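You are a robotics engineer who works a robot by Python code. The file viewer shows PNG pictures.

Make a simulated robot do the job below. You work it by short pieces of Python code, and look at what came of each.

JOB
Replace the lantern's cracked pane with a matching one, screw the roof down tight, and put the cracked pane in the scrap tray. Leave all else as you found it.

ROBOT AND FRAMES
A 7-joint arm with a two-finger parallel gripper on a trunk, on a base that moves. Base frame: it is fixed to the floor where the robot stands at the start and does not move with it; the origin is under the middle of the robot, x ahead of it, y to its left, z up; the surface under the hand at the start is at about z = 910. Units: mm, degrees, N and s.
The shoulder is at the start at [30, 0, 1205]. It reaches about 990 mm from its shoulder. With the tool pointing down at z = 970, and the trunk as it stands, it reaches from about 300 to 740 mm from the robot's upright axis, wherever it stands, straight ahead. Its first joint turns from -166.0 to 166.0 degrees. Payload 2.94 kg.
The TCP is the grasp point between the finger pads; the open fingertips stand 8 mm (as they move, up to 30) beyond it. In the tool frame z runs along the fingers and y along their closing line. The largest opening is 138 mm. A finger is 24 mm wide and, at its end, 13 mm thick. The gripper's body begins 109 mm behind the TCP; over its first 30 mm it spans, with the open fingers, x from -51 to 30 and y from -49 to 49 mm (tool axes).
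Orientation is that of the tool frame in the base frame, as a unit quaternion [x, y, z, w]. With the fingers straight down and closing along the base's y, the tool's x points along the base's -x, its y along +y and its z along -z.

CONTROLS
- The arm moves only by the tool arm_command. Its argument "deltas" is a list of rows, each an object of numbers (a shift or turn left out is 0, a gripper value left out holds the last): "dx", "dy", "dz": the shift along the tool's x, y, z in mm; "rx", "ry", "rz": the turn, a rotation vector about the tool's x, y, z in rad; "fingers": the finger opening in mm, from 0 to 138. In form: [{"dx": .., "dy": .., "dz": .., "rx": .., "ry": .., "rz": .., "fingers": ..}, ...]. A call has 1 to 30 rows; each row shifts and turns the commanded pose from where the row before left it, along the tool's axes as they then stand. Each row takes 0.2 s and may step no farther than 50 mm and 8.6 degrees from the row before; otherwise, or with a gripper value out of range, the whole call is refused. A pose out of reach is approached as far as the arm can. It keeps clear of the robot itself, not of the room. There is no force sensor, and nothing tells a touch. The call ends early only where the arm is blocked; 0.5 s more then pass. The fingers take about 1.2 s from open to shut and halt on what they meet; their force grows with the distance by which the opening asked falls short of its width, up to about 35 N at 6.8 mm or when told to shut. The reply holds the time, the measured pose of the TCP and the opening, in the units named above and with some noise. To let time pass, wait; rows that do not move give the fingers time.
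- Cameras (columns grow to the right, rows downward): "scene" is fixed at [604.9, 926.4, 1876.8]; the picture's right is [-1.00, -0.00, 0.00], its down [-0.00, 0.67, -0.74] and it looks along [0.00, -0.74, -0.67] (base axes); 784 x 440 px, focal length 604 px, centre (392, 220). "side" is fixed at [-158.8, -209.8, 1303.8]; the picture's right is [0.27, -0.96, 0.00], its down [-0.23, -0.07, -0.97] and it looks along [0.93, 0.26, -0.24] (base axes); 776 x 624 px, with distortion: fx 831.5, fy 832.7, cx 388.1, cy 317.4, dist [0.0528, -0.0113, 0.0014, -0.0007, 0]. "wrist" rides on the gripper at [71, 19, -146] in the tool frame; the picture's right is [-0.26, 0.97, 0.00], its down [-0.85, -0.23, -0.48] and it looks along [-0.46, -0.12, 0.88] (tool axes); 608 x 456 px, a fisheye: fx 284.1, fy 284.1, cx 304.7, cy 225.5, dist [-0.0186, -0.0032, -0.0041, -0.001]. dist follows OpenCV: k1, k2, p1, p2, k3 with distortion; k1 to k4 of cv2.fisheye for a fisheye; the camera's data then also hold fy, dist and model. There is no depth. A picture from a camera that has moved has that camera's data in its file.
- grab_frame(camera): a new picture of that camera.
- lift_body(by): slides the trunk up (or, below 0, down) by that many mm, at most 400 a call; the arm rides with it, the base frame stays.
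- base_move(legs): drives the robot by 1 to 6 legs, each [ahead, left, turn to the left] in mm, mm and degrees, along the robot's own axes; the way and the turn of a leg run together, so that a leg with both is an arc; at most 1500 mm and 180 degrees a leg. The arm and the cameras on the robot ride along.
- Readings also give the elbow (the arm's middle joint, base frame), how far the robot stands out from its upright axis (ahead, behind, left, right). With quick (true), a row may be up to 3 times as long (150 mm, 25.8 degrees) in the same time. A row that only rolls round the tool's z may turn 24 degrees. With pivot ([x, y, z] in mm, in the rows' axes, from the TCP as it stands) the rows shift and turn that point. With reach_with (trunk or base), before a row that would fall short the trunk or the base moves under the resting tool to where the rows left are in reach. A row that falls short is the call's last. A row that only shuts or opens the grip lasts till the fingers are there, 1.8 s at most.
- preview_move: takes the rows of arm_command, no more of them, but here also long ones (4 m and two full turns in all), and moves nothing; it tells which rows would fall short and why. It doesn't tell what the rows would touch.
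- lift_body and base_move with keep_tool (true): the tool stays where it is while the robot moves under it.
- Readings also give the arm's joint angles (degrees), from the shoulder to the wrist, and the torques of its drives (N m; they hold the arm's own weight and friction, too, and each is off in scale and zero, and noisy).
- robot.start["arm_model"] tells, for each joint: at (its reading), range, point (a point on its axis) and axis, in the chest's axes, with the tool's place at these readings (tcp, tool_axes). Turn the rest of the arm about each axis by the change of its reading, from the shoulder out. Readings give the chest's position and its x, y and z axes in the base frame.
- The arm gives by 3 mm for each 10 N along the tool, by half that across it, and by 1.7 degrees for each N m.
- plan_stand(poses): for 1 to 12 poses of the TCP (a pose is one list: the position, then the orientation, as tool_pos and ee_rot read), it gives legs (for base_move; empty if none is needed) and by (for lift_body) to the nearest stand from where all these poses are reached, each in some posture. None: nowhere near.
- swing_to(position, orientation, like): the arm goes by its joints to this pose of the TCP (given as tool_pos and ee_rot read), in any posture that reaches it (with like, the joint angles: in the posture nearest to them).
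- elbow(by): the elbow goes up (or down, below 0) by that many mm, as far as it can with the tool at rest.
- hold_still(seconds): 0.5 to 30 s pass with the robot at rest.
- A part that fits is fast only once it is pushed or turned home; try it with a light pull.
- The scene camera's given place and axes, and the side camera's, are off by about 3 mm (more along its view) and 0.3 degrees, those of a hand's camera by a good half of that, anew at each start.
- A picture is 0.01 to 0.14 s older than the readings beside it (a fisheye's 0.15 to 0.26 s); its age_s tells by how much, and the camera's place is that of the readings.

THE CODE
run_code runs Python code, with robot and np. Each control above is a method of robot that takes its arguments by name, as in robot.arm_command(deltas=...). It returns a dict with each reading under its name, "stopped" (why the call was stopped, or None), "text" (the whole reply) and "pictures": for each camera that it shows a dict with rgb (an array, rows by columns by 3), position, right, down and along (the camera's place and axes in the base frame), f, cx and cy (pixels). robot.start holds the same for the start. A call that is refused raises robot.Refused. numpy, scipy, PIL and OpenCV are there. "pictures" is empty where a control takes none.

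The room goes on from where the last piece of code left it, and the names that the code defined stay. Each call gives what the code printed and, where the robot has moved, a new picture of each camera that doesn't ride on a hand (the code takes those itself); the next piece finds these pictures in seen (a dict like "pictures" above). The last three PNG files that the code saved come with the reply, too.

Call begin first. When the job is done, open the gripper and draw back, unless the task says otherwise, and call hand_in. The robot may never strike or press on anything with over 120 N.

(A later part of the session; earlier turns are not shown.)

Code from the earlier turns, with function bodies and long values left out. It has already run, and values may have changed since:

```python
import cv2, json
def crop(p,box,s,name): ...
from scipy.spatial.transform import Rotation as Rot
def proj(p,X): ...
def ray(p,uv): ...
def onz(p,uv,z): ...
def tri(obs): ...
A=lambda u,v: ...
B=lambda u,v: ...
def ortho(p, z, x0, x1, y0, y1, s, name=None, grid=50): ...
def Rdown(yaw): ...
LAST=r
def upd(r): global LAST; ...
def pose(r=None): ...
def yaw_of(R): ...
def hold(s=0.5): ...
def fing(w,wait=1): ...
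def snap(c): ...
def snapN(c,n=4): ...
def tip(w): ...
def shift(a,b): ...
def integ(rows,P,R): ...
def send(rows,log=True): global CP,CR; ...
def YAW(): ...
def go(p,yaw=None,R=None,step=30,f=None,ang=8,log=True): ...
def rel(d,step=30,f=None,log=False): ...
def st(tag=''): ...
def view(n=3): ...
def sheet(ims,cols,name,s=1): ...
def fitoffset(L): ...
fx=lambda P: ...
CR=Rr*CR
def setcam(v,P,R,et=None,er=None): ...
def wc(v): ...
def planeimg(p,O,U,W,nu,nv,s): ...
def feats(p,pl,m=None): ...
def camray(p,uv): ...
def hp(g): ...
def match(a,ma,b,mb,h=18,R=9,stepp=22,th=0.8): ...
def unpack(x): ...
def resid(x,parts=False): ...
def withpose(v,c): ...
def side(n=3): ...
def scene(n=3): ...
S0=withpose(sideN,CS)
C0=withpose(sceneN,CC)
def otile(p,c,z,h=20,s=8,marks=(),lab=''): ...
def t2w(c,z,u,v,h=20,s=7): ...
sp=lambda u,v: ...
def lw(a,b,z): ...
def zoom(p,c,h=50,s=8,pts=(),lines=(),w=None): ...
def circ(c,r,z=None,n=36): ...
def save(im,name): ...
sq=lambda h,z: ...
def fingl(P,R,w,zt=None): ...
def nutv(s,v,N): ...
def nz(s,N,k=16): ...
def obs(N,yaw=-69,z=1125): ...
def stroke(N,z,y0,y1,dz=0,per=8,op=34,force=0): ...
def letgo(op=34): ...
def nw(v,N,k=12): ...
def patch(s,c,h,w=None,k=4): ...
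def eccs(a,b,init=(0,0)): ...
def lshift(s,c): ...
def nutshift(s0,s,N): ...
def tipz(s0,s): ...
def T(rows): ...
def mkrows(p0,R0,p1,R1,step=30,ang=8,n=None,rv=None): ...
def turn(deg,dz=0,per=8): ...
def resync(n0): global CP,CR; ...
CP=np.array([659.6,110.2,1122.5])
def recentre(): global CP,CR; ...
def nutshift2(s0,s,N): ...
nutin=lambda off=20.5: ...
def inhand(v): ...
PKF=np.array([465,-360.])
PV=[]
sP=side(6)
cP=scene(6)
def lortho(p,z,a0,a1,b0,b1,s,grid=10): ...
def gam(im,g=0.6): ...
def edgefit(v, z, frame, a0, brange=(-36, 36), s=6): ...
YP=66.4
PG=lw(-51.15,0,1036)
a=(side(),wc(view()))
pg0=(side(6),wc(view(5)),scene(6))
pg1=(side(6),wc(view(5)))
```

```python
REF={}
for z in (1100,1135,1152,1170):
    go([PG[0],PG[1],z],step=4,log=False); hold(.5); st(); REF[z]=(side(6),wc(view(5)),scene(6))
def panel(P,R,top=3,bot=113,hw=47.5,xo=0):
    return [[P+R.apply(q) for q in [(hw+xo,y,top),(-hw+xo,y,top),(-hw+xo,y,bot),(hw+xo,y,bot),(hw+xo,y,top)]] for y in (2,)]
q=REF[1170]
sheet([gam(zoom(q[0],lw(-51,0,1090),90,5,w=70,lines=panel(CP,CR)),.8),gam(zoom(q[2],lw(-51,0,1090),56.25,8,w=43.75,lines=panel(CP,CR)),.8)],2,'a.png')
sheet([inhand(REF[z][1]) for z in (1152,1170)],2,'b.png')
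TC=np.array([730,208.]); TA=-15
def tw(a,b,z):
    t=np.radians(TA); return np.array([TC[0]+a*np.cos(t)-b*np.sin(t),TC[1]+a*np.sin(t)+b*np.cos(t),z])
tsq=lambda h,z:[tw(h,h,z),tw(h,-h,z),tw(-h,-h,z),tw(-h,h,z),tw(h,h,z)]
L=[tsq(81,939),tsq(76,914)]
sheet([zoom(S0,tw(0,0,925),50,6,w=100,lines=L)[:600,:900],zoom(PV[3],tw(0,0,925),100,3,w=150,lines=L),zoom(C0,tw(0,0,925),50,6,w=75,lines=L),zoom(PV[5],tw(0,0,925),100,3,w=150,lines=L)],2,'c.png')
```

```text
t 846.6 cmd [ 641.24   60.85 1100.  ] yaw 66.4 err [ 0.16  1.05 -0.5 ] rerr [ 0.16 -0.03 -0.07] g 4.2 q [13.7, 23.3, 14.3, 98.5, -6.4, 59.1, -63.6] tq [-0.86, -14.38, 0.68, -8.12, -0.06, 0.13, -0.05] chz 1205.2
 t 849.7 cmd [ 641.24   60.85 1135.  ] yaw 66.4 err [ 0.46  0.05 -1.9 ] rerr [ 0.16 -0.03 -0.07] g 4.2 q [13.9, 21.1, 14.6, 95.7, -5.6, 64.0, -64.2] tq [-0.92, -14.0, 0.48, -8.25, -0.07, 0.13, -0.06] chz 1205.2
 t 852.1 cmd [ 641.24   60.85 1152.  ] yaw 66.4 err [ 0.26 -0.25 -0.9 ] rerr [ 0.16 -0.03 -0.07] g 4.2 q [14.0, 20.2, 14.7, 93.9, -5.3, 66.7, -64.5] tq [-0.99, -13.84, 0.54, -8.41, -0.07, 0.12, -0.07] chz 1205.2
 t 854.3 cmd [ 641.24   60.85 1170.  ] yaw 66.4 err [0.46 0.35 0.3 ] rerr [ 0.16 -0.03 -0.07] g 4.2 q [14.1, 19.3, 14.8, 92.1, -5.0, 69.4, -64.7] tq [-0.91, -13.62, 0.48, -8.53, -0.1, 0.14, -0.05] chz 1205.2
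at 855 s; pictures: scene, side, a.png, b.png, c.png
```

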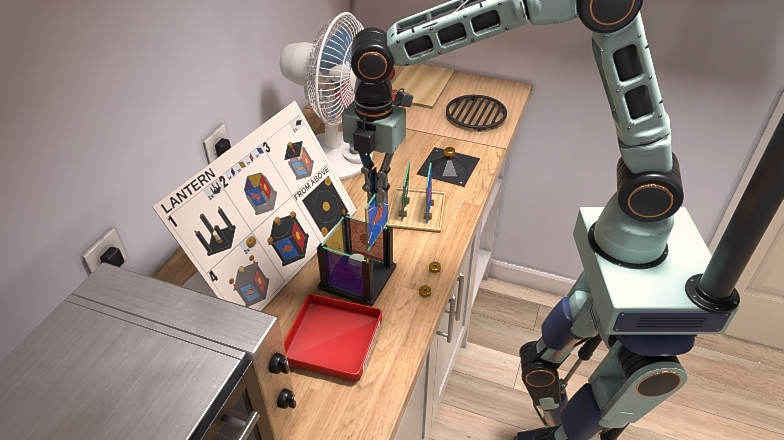

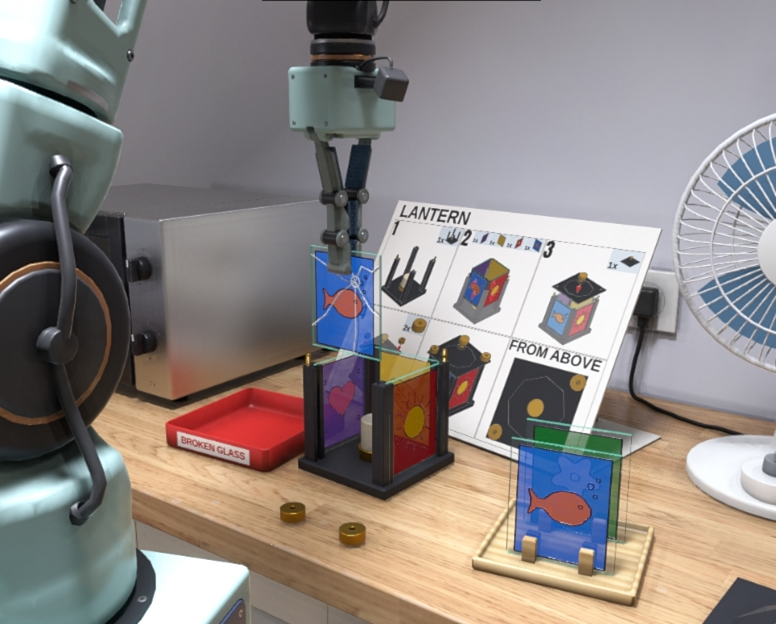

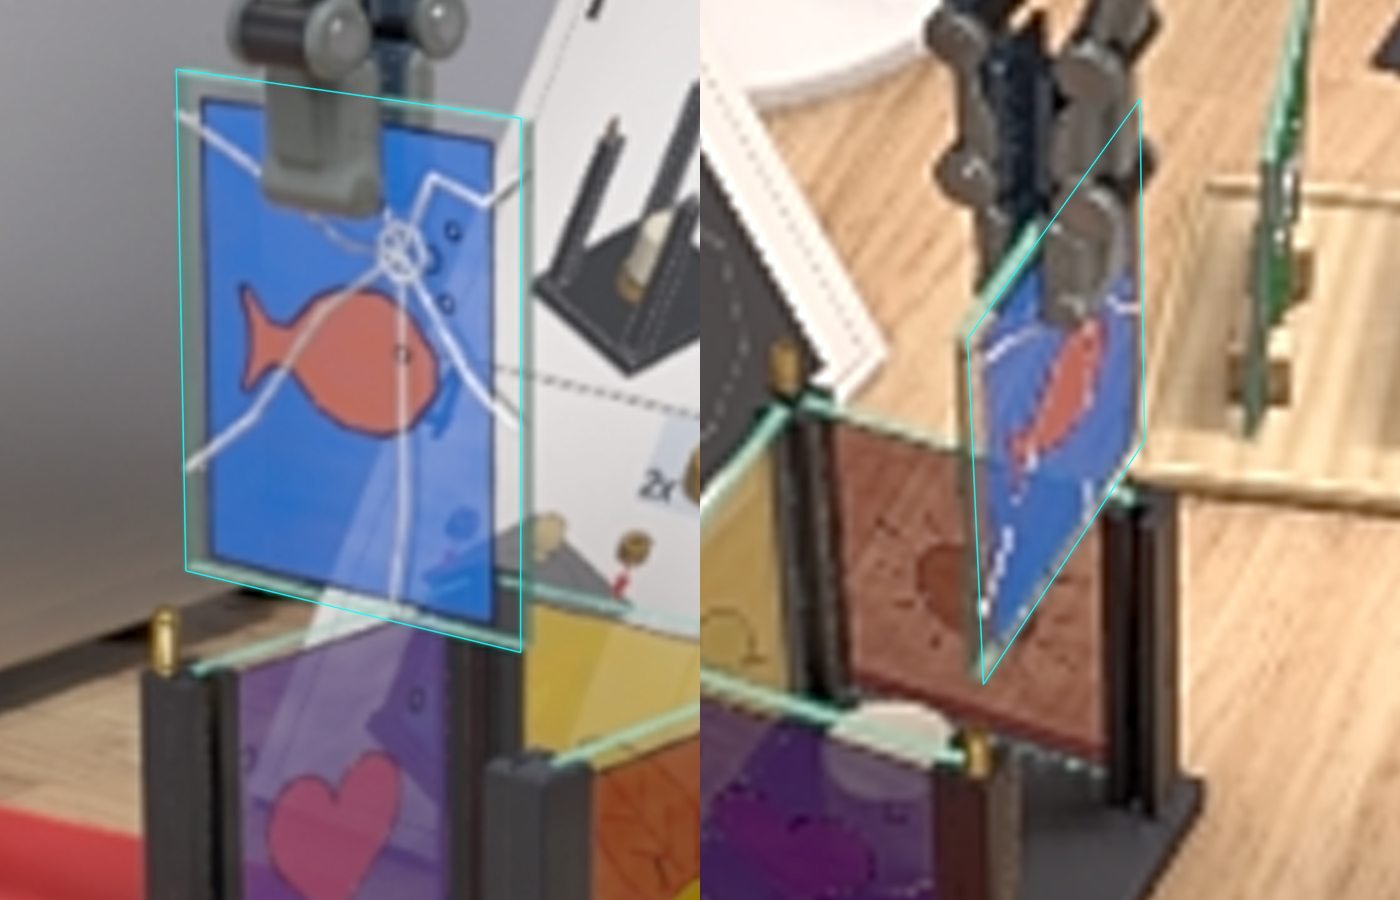

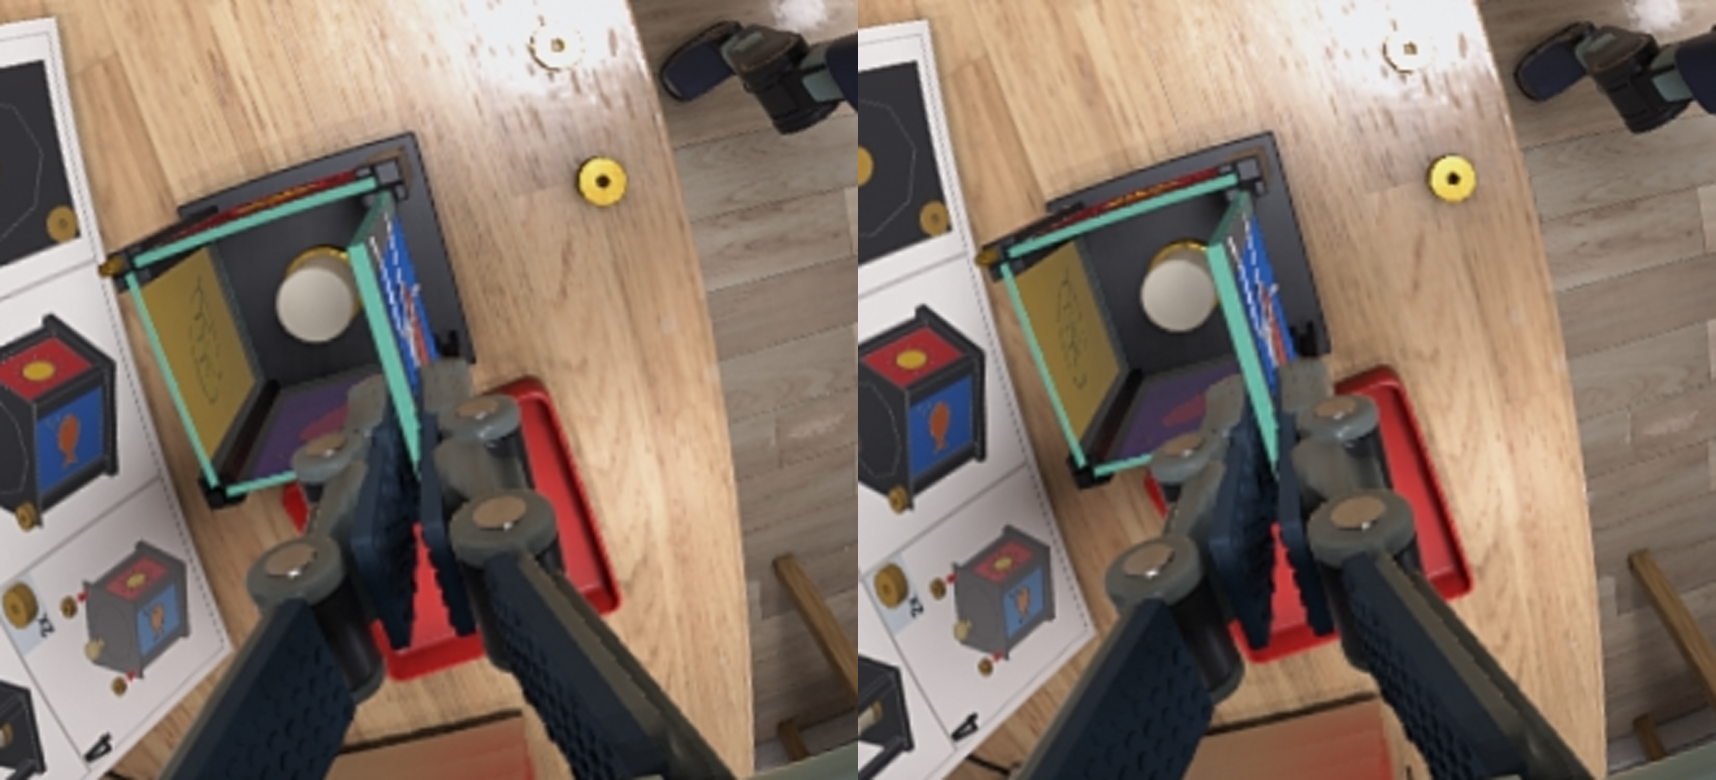

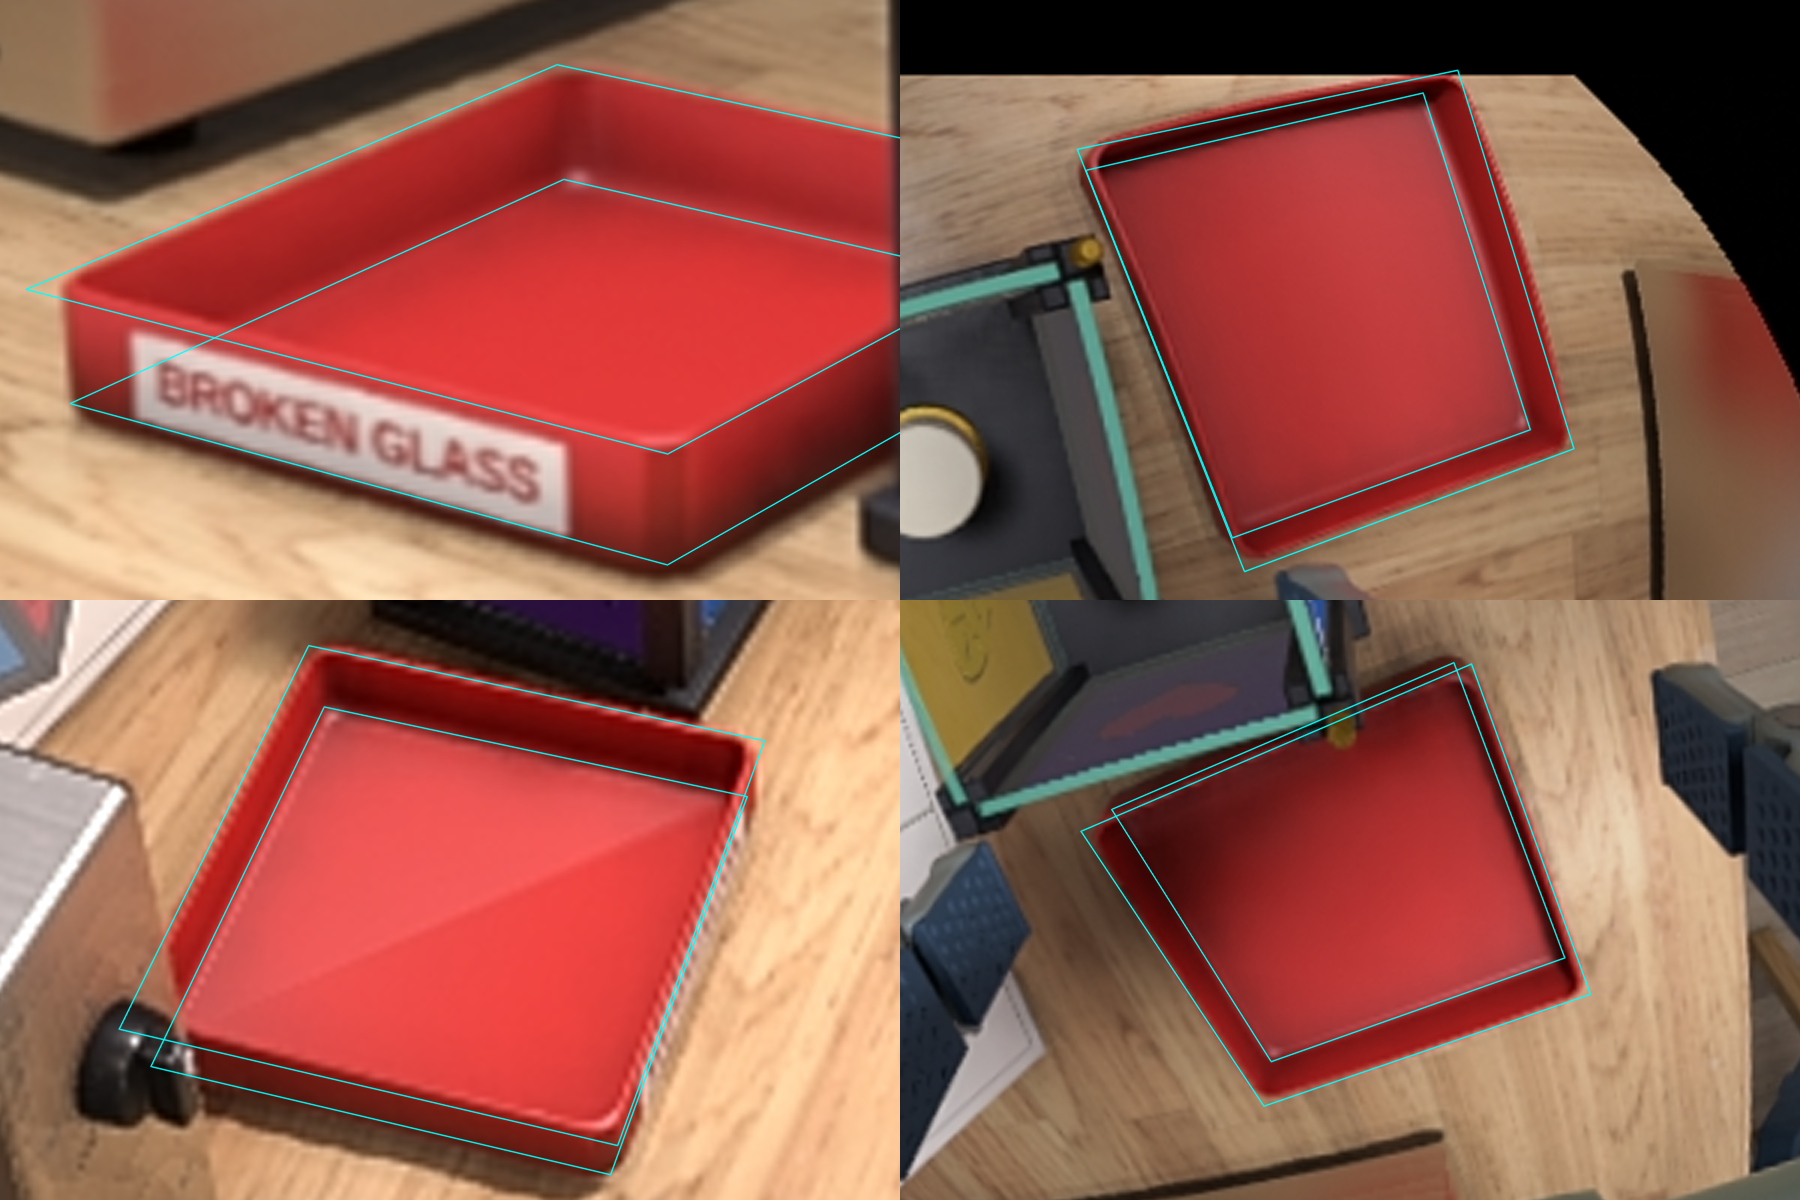

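```python
bax=tw(0,1,0)-tw(0,0,0); aax=tw(1,0,0)-tw(0,0,0)
def Rt(phi): return Rot.from_rotvec(-np.radians(phi)*bax)*Rdown(TA+90)
def gripped(a,z,phi,b=8):
    R=Rt(phi); return tw(a,b,z)-R.apply([0,0,112.5]),R
def bypad(T,phi,w,b=8):
    R=Rt(phi); return tw(T[0],b,T[1])-R.apply([0,w/2+1,tip(w)]),R
def prev(seq):
    rows=[]; P,R=CP,CR
    for p,r_ in seq:
        rr=mkrows(P,R,p,r_,n=1 if False else None,step=400,ang=90); rows+=rr; P,R=integ(rr,P,R)
    print(robot.preview_move(deltas=rows)['text'])
prev([gripped(-10,1070,0),gripped(40,1000,40),gripped(67,916,40),bypad((-38,923),25,50)])
go([CP[0],CP[1],1185],step=10)
p,R=gripped(-30,1072,0); go(p,R=R,step=15)
p,R=gripped(40,1000,40); go(p,R=R,step=10,ang=3); st()
p,R=gripped(67,935,40); go(p,R=R,step=8); hold(.5); st()
def look3(c,name='a.png',L=()):
    s,cc,v=side(),scene(),wc(view())
    sheet([zoom(s,c,75,4,w=100,lines=L),zoom(cc,c,50,6,w=400/6,lines=L)[:600,:800],zoom(v,CP+CR.apply([0,0,60]),100,3,w=400/3,lines=L)[:600,:800]],2,name)
look3(tw(0,0,960),L=panel(CP,CR,3.5,112.5))
```

```text
every row is in reach
 t 861.6 cmd [ 700.86  224.08 1086.19] yaw 75.0 err [-0.26  0.42 -0.19] rerr [-0.02  0.06  0.12] g 4.2 q [-30.5, 20.9, -4.7, 116.7, -67.0, 25.7, 9.5] tq [-0.61, -13.73, -1.04, -7.8, -0.7, 0.28, -0.02] chz 1205.2
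 t 864.3 cmd [ 726.97  217.08 1021.15] yaw 75.0 err [1.93 0.82 0.15] rerr [-0.02  0.06  0.12] g 4.2 q [-31.4, 31.1, -8.7, 114.1, -81.7, 20.2, 25.4] tq [-0.81, -15.91, -1.48, -7.13, -0.46, 0.78, -0.1] chz 1205.2
at 865 s; pictures: scene, side, a.png
```

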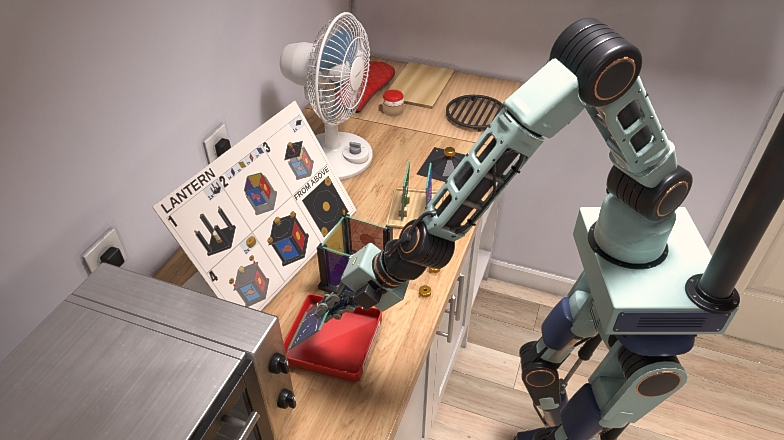

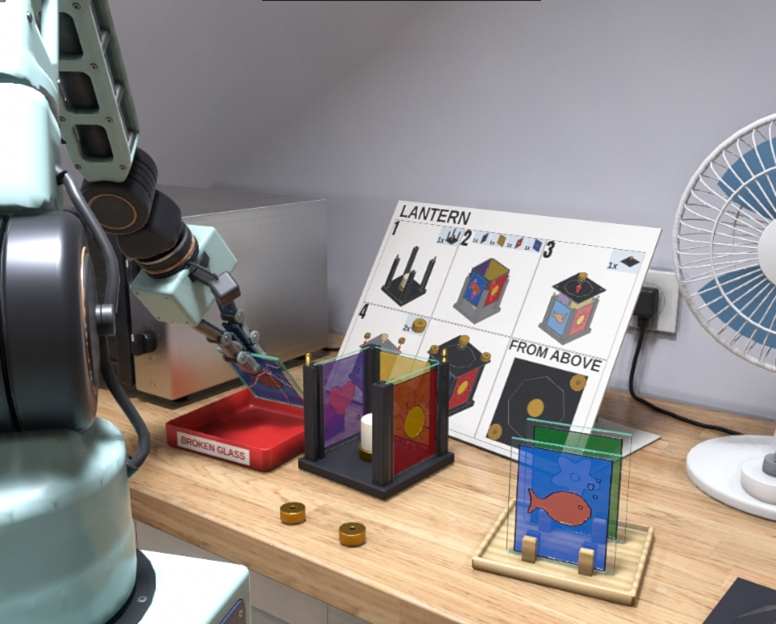

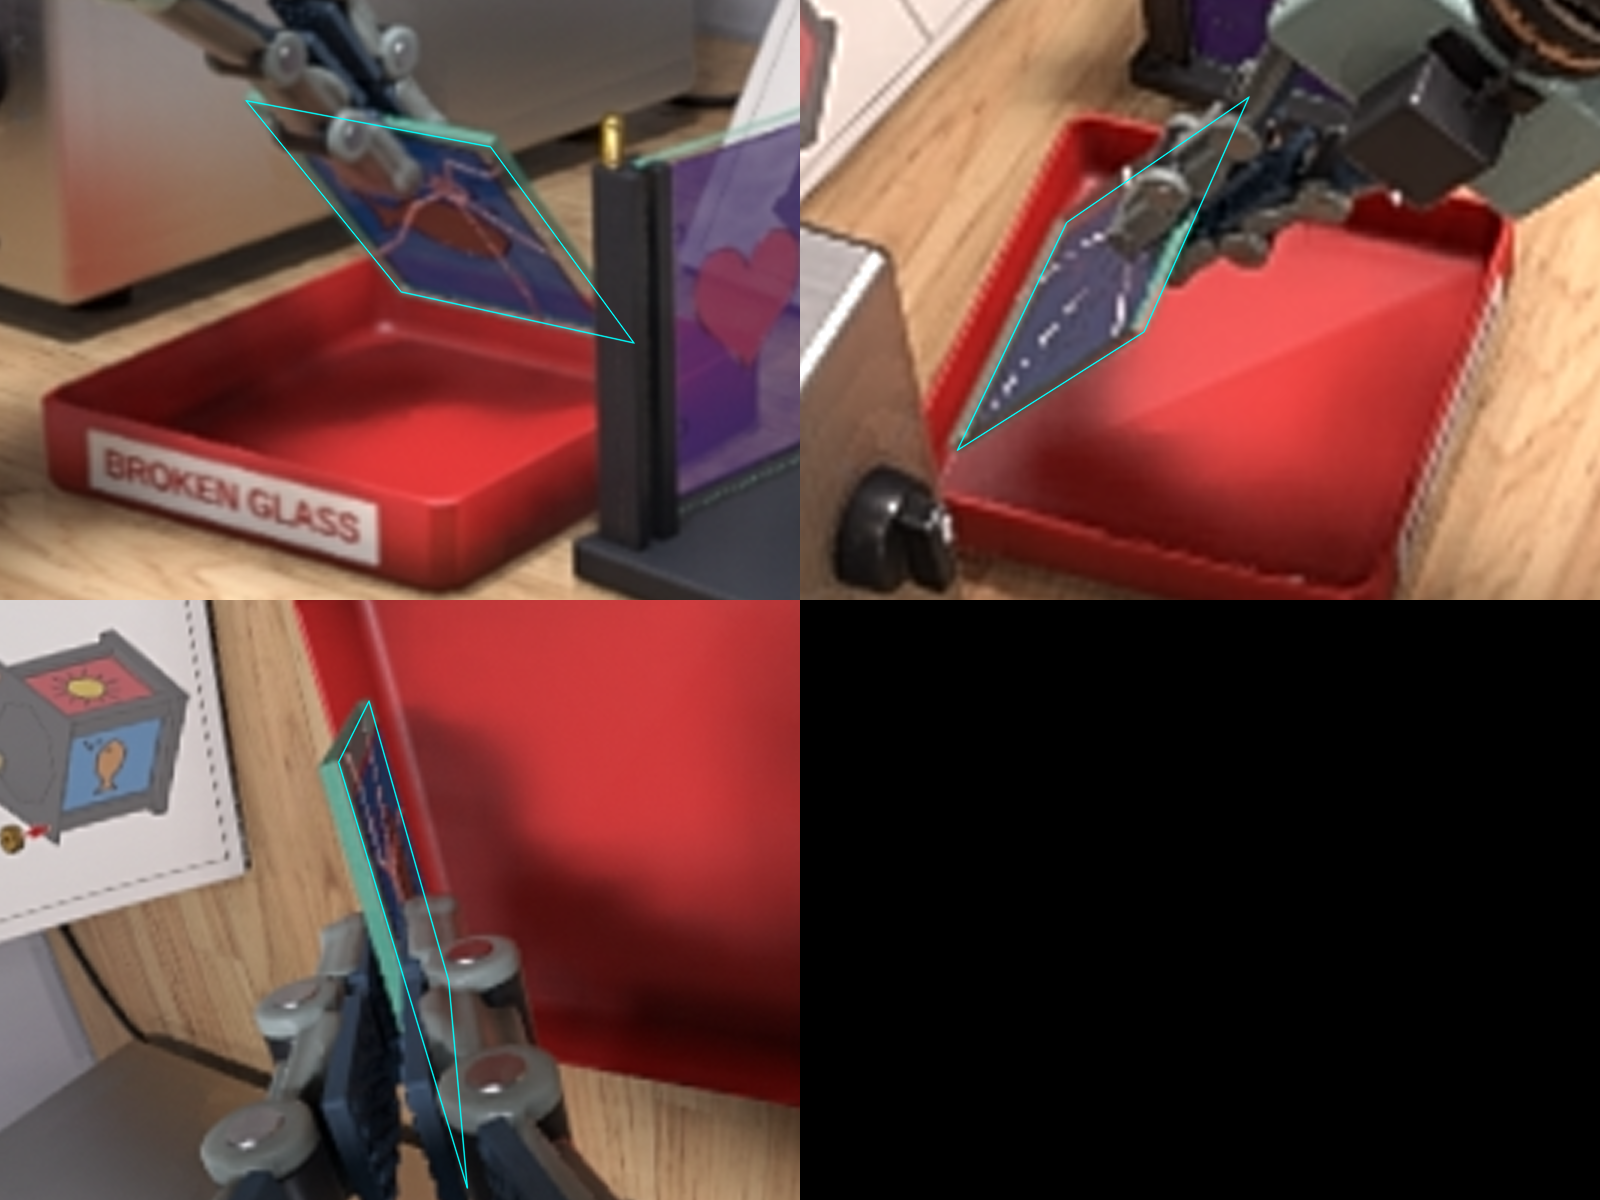

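```python
p,R=gripped(67,922,40); go(p,R=R,step=3); hold(.5); st(); t0=LAST['joint torques'][1]
for z in np.arange(920,912.9,-1.0):
    p,R=gripped(67,z,40); go(p,R=R,log=False); hold(.5); st(str(z))
    if LAST['joint torques'][1]-t0>0.8: break
zc=z
look3(tw(0,0,960),L=panel(CP,CR,3.5,112.5))
```

```text
t 866.5 cmd [ 726.9   217.1  1008.17] yaw 75.0 err [0.7  1.   0.23] rerr [-0.02  0.06  0.12] g 4.2 q [-32.4, 32.8, -9.9, 114.3, -85.9, 19.3, 30.5] tq [-0.83, -15.77, -1.5, -7.08, -0.43, 0.87, -0.08] chz 1205.2
920.0 t 867.6 cmd [ 726.94  217.09 1006.25] yaw 75.0 err [ 0.46 -0.49  0.05] rerr [-0.02  0.06  0.12] g 4.2 q [-32.5, 33.1, -10.1, 114.3, -86.7, 19.2, 31.4] tq [-0.85, -15.87, -1.71, -7.09, -0.42, 0.91, -0.07] chz 1205.2
919.0 t 868.5 cmd [ 726.92  217.1  1005.18] yaw 75.0 err [-0.32 -0.2  -0.58] rerr [-0.02  0.06  0.12] g 4.2 q [-32.6, 33.2, -10.2, 114.3, -86.9, 19.1, 31.7] tq [-0.81, -15.76, -1.62, -6.98, -0.39, 0.92, -0.1] chz 1205.2
918.0 t 869.4 cmd [ 726.97  217.08 1004.19] yaw 75.0 err [-0.47 -1.18 -0.89] rerr [-0.02  0.06  0.12] g 4.2 q [-32.6, 33.4, -10.3, 114.3, -87.4, 19.0, 32.2] tq [-0.83, -16.14, -1.58, -7.12, -0.46, 0.93, -0.08] chz 1205.2
917.0 t 870.4 cmd [ 726.89  217.1  1003.2 ] yaw 75.0 err [-0.29 -1.2  -0.3 ] rerr [-0.02  0.06  0.12] g 4.2 q [-32.6, 33.5, -10.3, 114.3, -87.5, 19.0, 32.4] tq [-0.86, -15.83, -1.5, -6.84, -0.37, 0.93, -0.07] chz 1205.2
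916.0 t 871.4 cmd [ 726.94  217.09 1002.2 ] yaw 75.0 err [ 0.46 -0.19 -0.9 ] rerr [-0.02  0.06  0.12] g 4.2 q [-32.7, 33.7, -10.4, 114.3, -88.0, 19.0, 32.9] tq [-0.9, -16.11, -1.65, -6.92, -0.38, 0.96, -0.11] chz 1205.2
915.0 t 872.3 cmd [ 726.92  217.1  1001.14] yaw 75.0 err [ 0.68 -0.2  -0.04] rerr [-0.02  0.06  0.12] g 4.2 q [-32.8, 33.7, -10.4, 114.3, -88.3, 18.9, 33.2] tq [-1.05, -15.64, -1.57, -6.55, -0.47, 0.92, -0.03] chz 1205.2
914.0 t 873.2 cmd [ 726.91  217.1  1000.22] yaw 75.0 err [-0.41 -0.1  -0.02] rerr [-0.02  0.06  0.12] g 4.2 q [-32.9, 33.8, -10.6, 114.4, -89.0, 18.9, 34.2] tq [-0.77, -14.86, -1.53, -6.28, -0.37, 0.71, -0.1] chz 1205.2
at 874 s; pictures: scene, side, a.png
```

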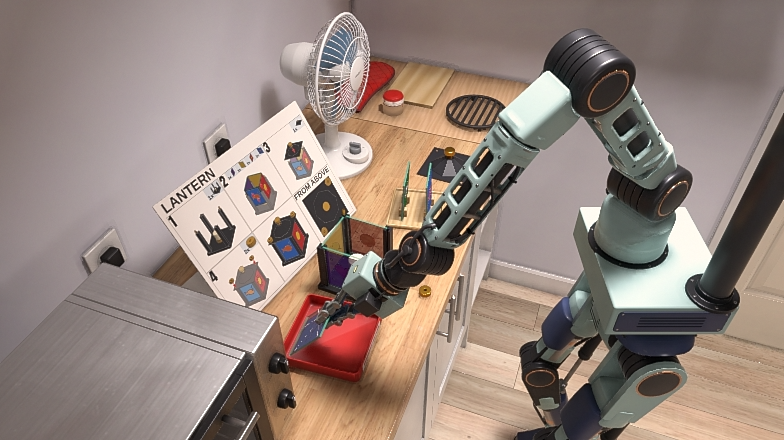

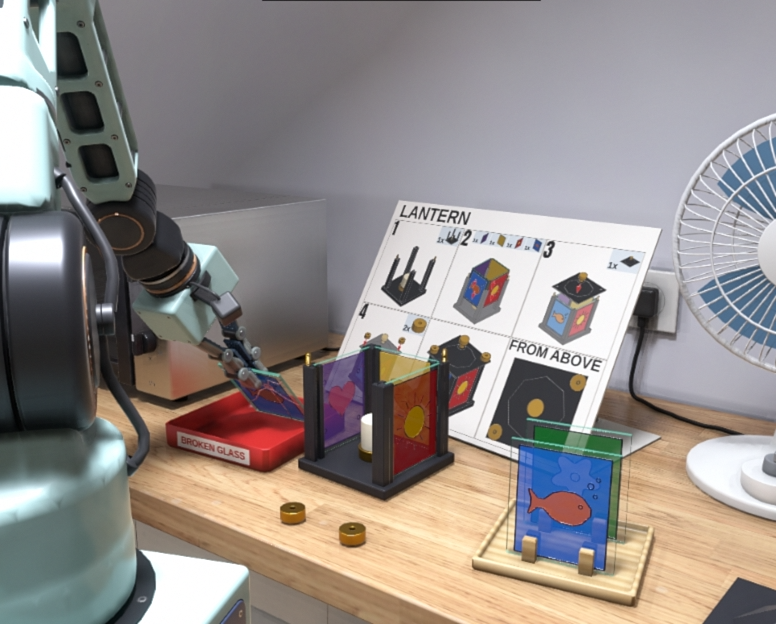

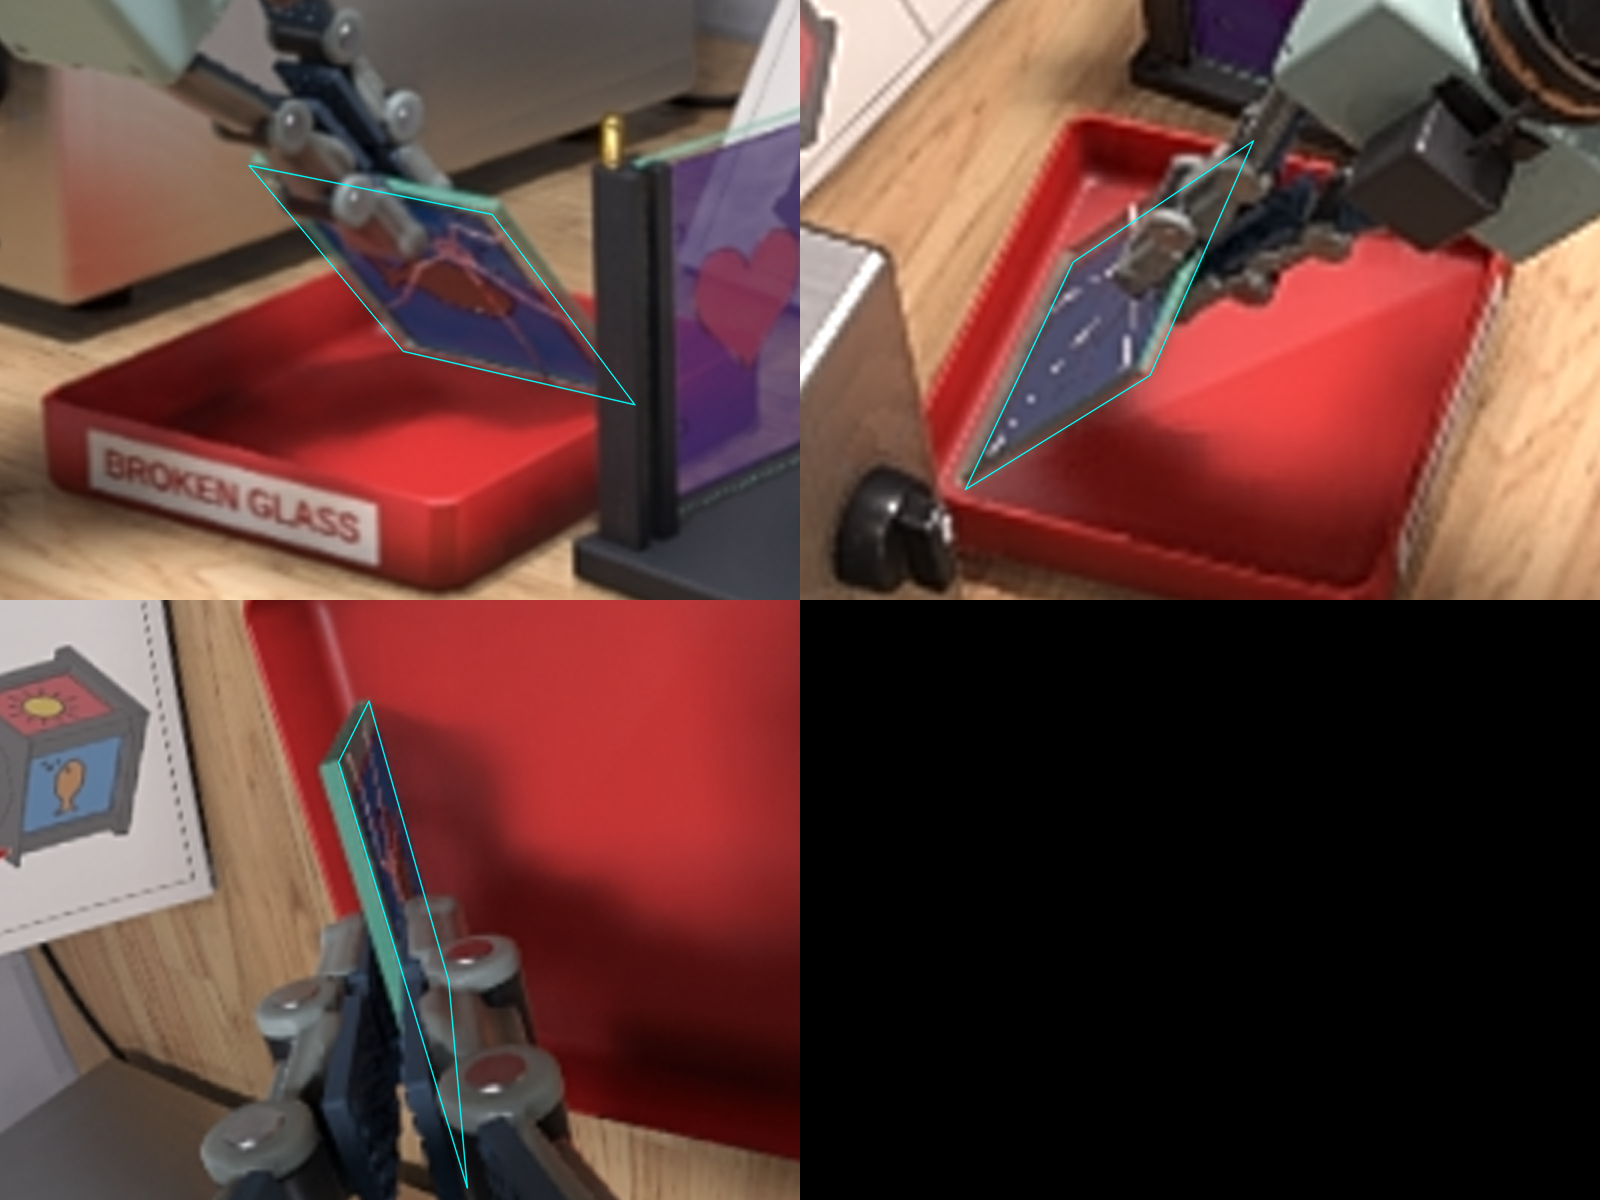

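```python
p,R=gripped(67,914.8,40); go(p,R=R,log=False)
for w in (8,12,17,22,28,34,40): fing(w,1)
hold(.5); st()
def arcpose(th,phi,s,w=40,a0=65.5):
    E=np.array([a0-109*np.cos(np.radians(th)),914+109*np.sin(np.radians(th))])
    T=E+s*np.array([np.sin(np.radians(phi)),-np.cos(np.radians(phi))])
    return bypad(T,phi,w)
print(CP,arcpose(40,40,24)[0])
for th,phi,s in [(38,40,23),(33,38,21),(28,36,18)]:
    p,R=arcpose(th,phi,s); go(p,R=R,step=2.5,ang=1,log=False)
hold(.5); st()
look3(tw(0,0,950))
```

```text
t 880.1 cmd [ 726.91  217.1  1001.  ] yaw 75.0 err [ 0.49 -0.6  -0.5 ] rerr [0.06 0.12 0.14] g 40.3 q [-32.9, 33.9, -10.5, 114.3, -88.8, 18.9, 33.9] tq [-0.77, -15.59, -1.62, -6.76, -0.4, 0.92, -0.08] chz 1205.2
[ 726.91  217.1  1001.  ] [ 726.5   217.22 1002.15]
 t 883.7 cmd [711.98 221.1  987.27] yaw 75.0 err [ 0.72  0.1  -0.57] rerr [-0.03  0.04  0.12] g 40.3 q [-30.5, 33.9, -7.6, 114.4, -80.1, 18.4, 25.1] tq [-0.7, -15.81, -1.45, -6.54, -0.39, 0.74, -0.07] chz 1205.2
at 884 s; pictures: scene, side, a.png
```

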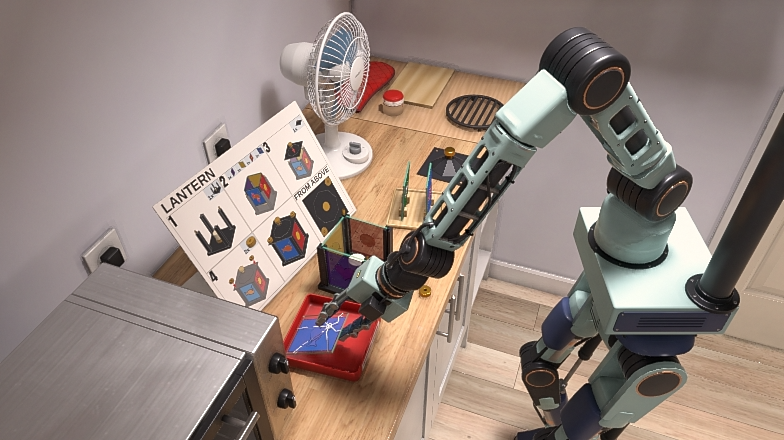

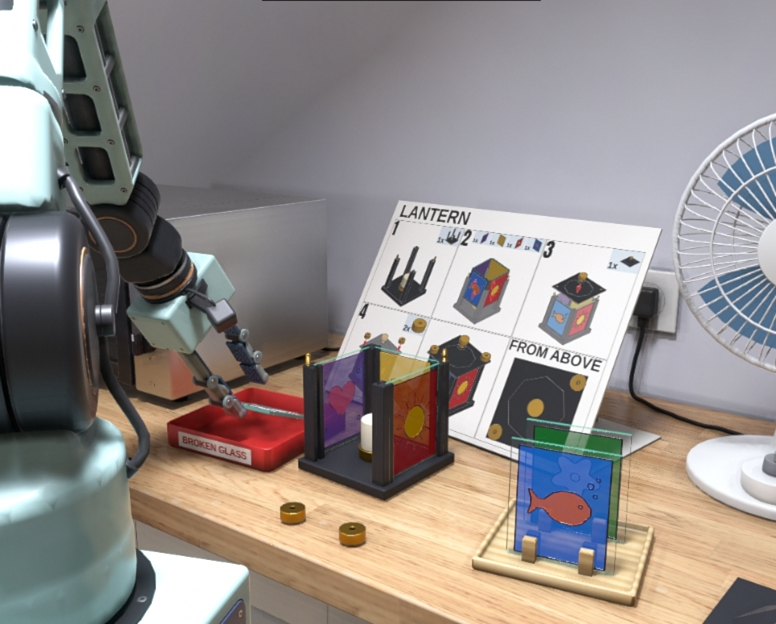

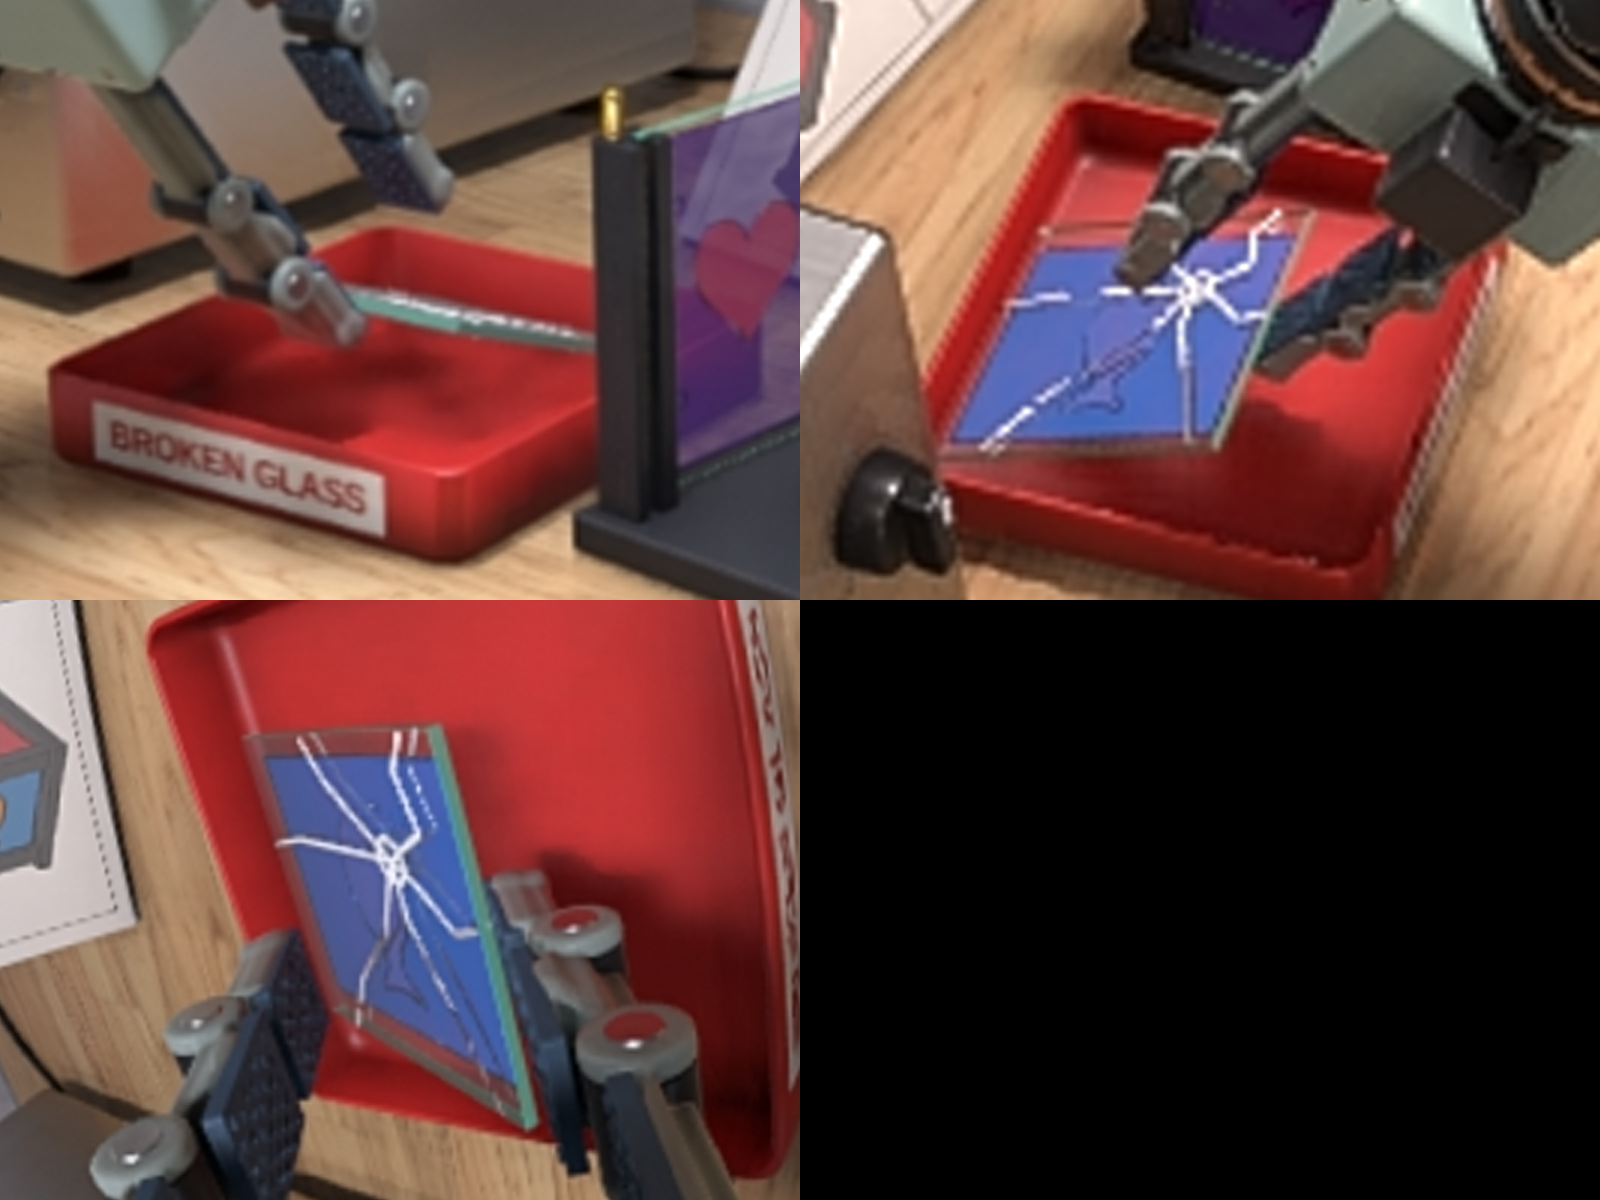

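```python
s,cc,v=side(),scene(),wc(view())
def unz(M,u,v): return np.linalg.solve(M[:,:2],np.array([u,v])-M[:,2])
zoom(cc,tw(0,0,950),50,6,w=400/6); Mc=zoom.M; zoom(v,CP+CR.apply([0,0,60]),100,3,w=400/3); Mv=zoom.M; zoom(s,tw(0,0,950),75,4,w=100); Ms=zoom.M
def totray(X):
    d=X-tw(0,0,0); return np.array([d@aax,d@bax,X[2]])
for n,o in [('topR',[(cc,unz(Mc,512,210)),(v,unz(Mv,435,128)),(s,unz(Ms,459,325))]),('topL',[(cc,unz(Mc,417,445)),(v,unz(Mv,530,525))]),('botR',[(cc,unz(Mc,240,234)),(v,unz(Mv,243,136))])]:
    X,e=tri(o); print(n,totray(X),CR.inv().apply(X-CP),e)
print('tip',totray(CP+CR.apply([0,21,30])))
```

```text
topR [-22.95 -38.57 957.62] [46.56 19.16 22.72] [ 0.2  0.6 -0.7 -0.4 -1.2  0.4]
topL [-22.96  55.6  958.94] [-47.61  18.4   21.65] [-0.1 -0.1  0.1  0. ]
botR [ 77.67 -39.7  915.98] [ 47.69 -37.76 115.55] [-0.3 -0.7  0.3  0.1]
tip [-20.16   7.99 950.66]
at 885 s; pictures: scene, side
```

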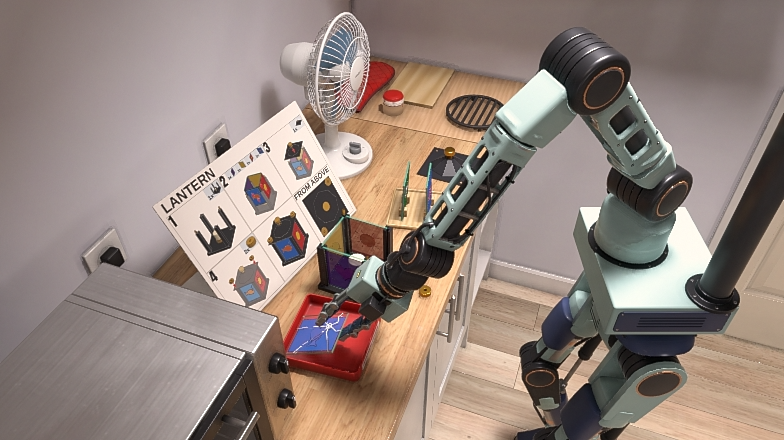

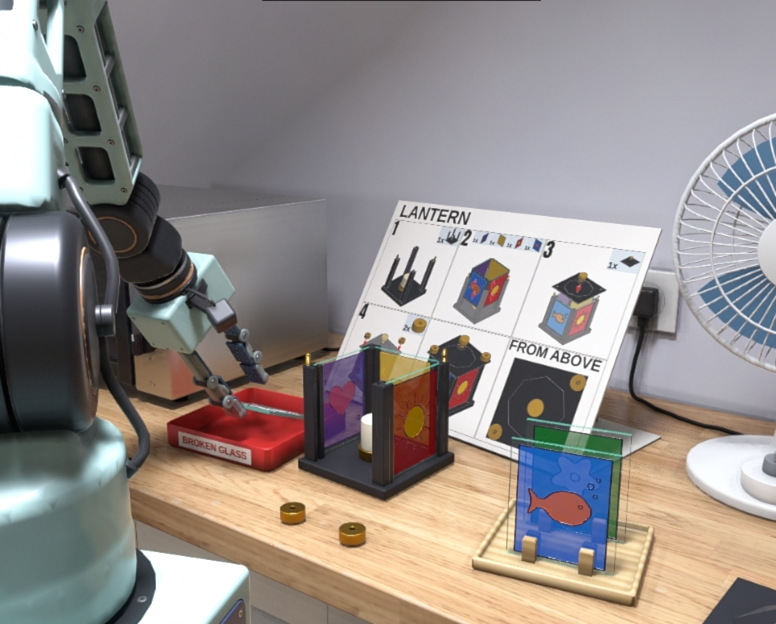

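```python
print(CP,arcpose(22.5,36,6.5,a0=77)[0])
for th,phi,s_ in [(19,35,7),(15,33,7),(11,31,7),(7.5,30,6.5),(5.8,30,5)]:
    p,R=arcpose(th,phi,s_,a0=77); go(p,R=R,step=2,ang=1,log=False); 
    print(totray(CP+CR.apply([0,21,30])),LAST['joint torques'])
hold(.5); st(); look3(tw(0,0,950),'a.png')
rel(-aax*9,step=1); hold(1); st()
rel(CR.apply([0,0,-25])+[0,0,15],step=5); hold(.5)
look3(tw(0,0,950),'b.png')
```

```text
[711.98 221.1  987.27] [712.25 221.04 987.06]
[-22.     7.99 943.75] [-1.12, -15.27, -1.66, -6.52, -0.46, 0.49, -0.04]
[-24.48   7.99 936.3 ] [-0.45, -15.58, -0.97, -6.82, -0.35, 0.6, -0.05]
[-26.4    7.99 928.76] [-0.72, -15.9, -0.18, -6.44, -0.27, 0.24, -0.12]
[-27.76   7.99 922.57] [-0.61, -16.58, -0.21, -6.22, -0.24, 0.22, -0.1]
[-28.99   7.99 920.7 ] [-1.27, -16.33, -0.78, -6.08, -0.39, 0.28, -0.05]
 t 890.3 cmd [707.14 222.4  957.18] yaw 75.0 err [-0.44  0.1   0.82] rerr [ 0.12 -0.11  0.06] g 40.3 q [-23.1, 36.8, -0.4, 111.5, -68.3, 18.9, 11.3] tq [-0.82, -16.15, -0.51, -6.38, -0.32, 0.31, -0.09] chz 1205.2
 t 893.9 cmd [698.44 224.73 957.18] yaw 75.0 err [ 0.36 -0.63  0.12] rerr [ 0.12 -0.11  0.06] g 40.3 q [-24.4, 36.2, -1.3, 112.8, -69.4, 18.5, 13.2] tq [-0.92, -15.8, -0.82, -6.21, -0.32, 0.34, -0.06] chz 1205.2
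at 897 s; pictures: scene, side, a.png, b.png
```

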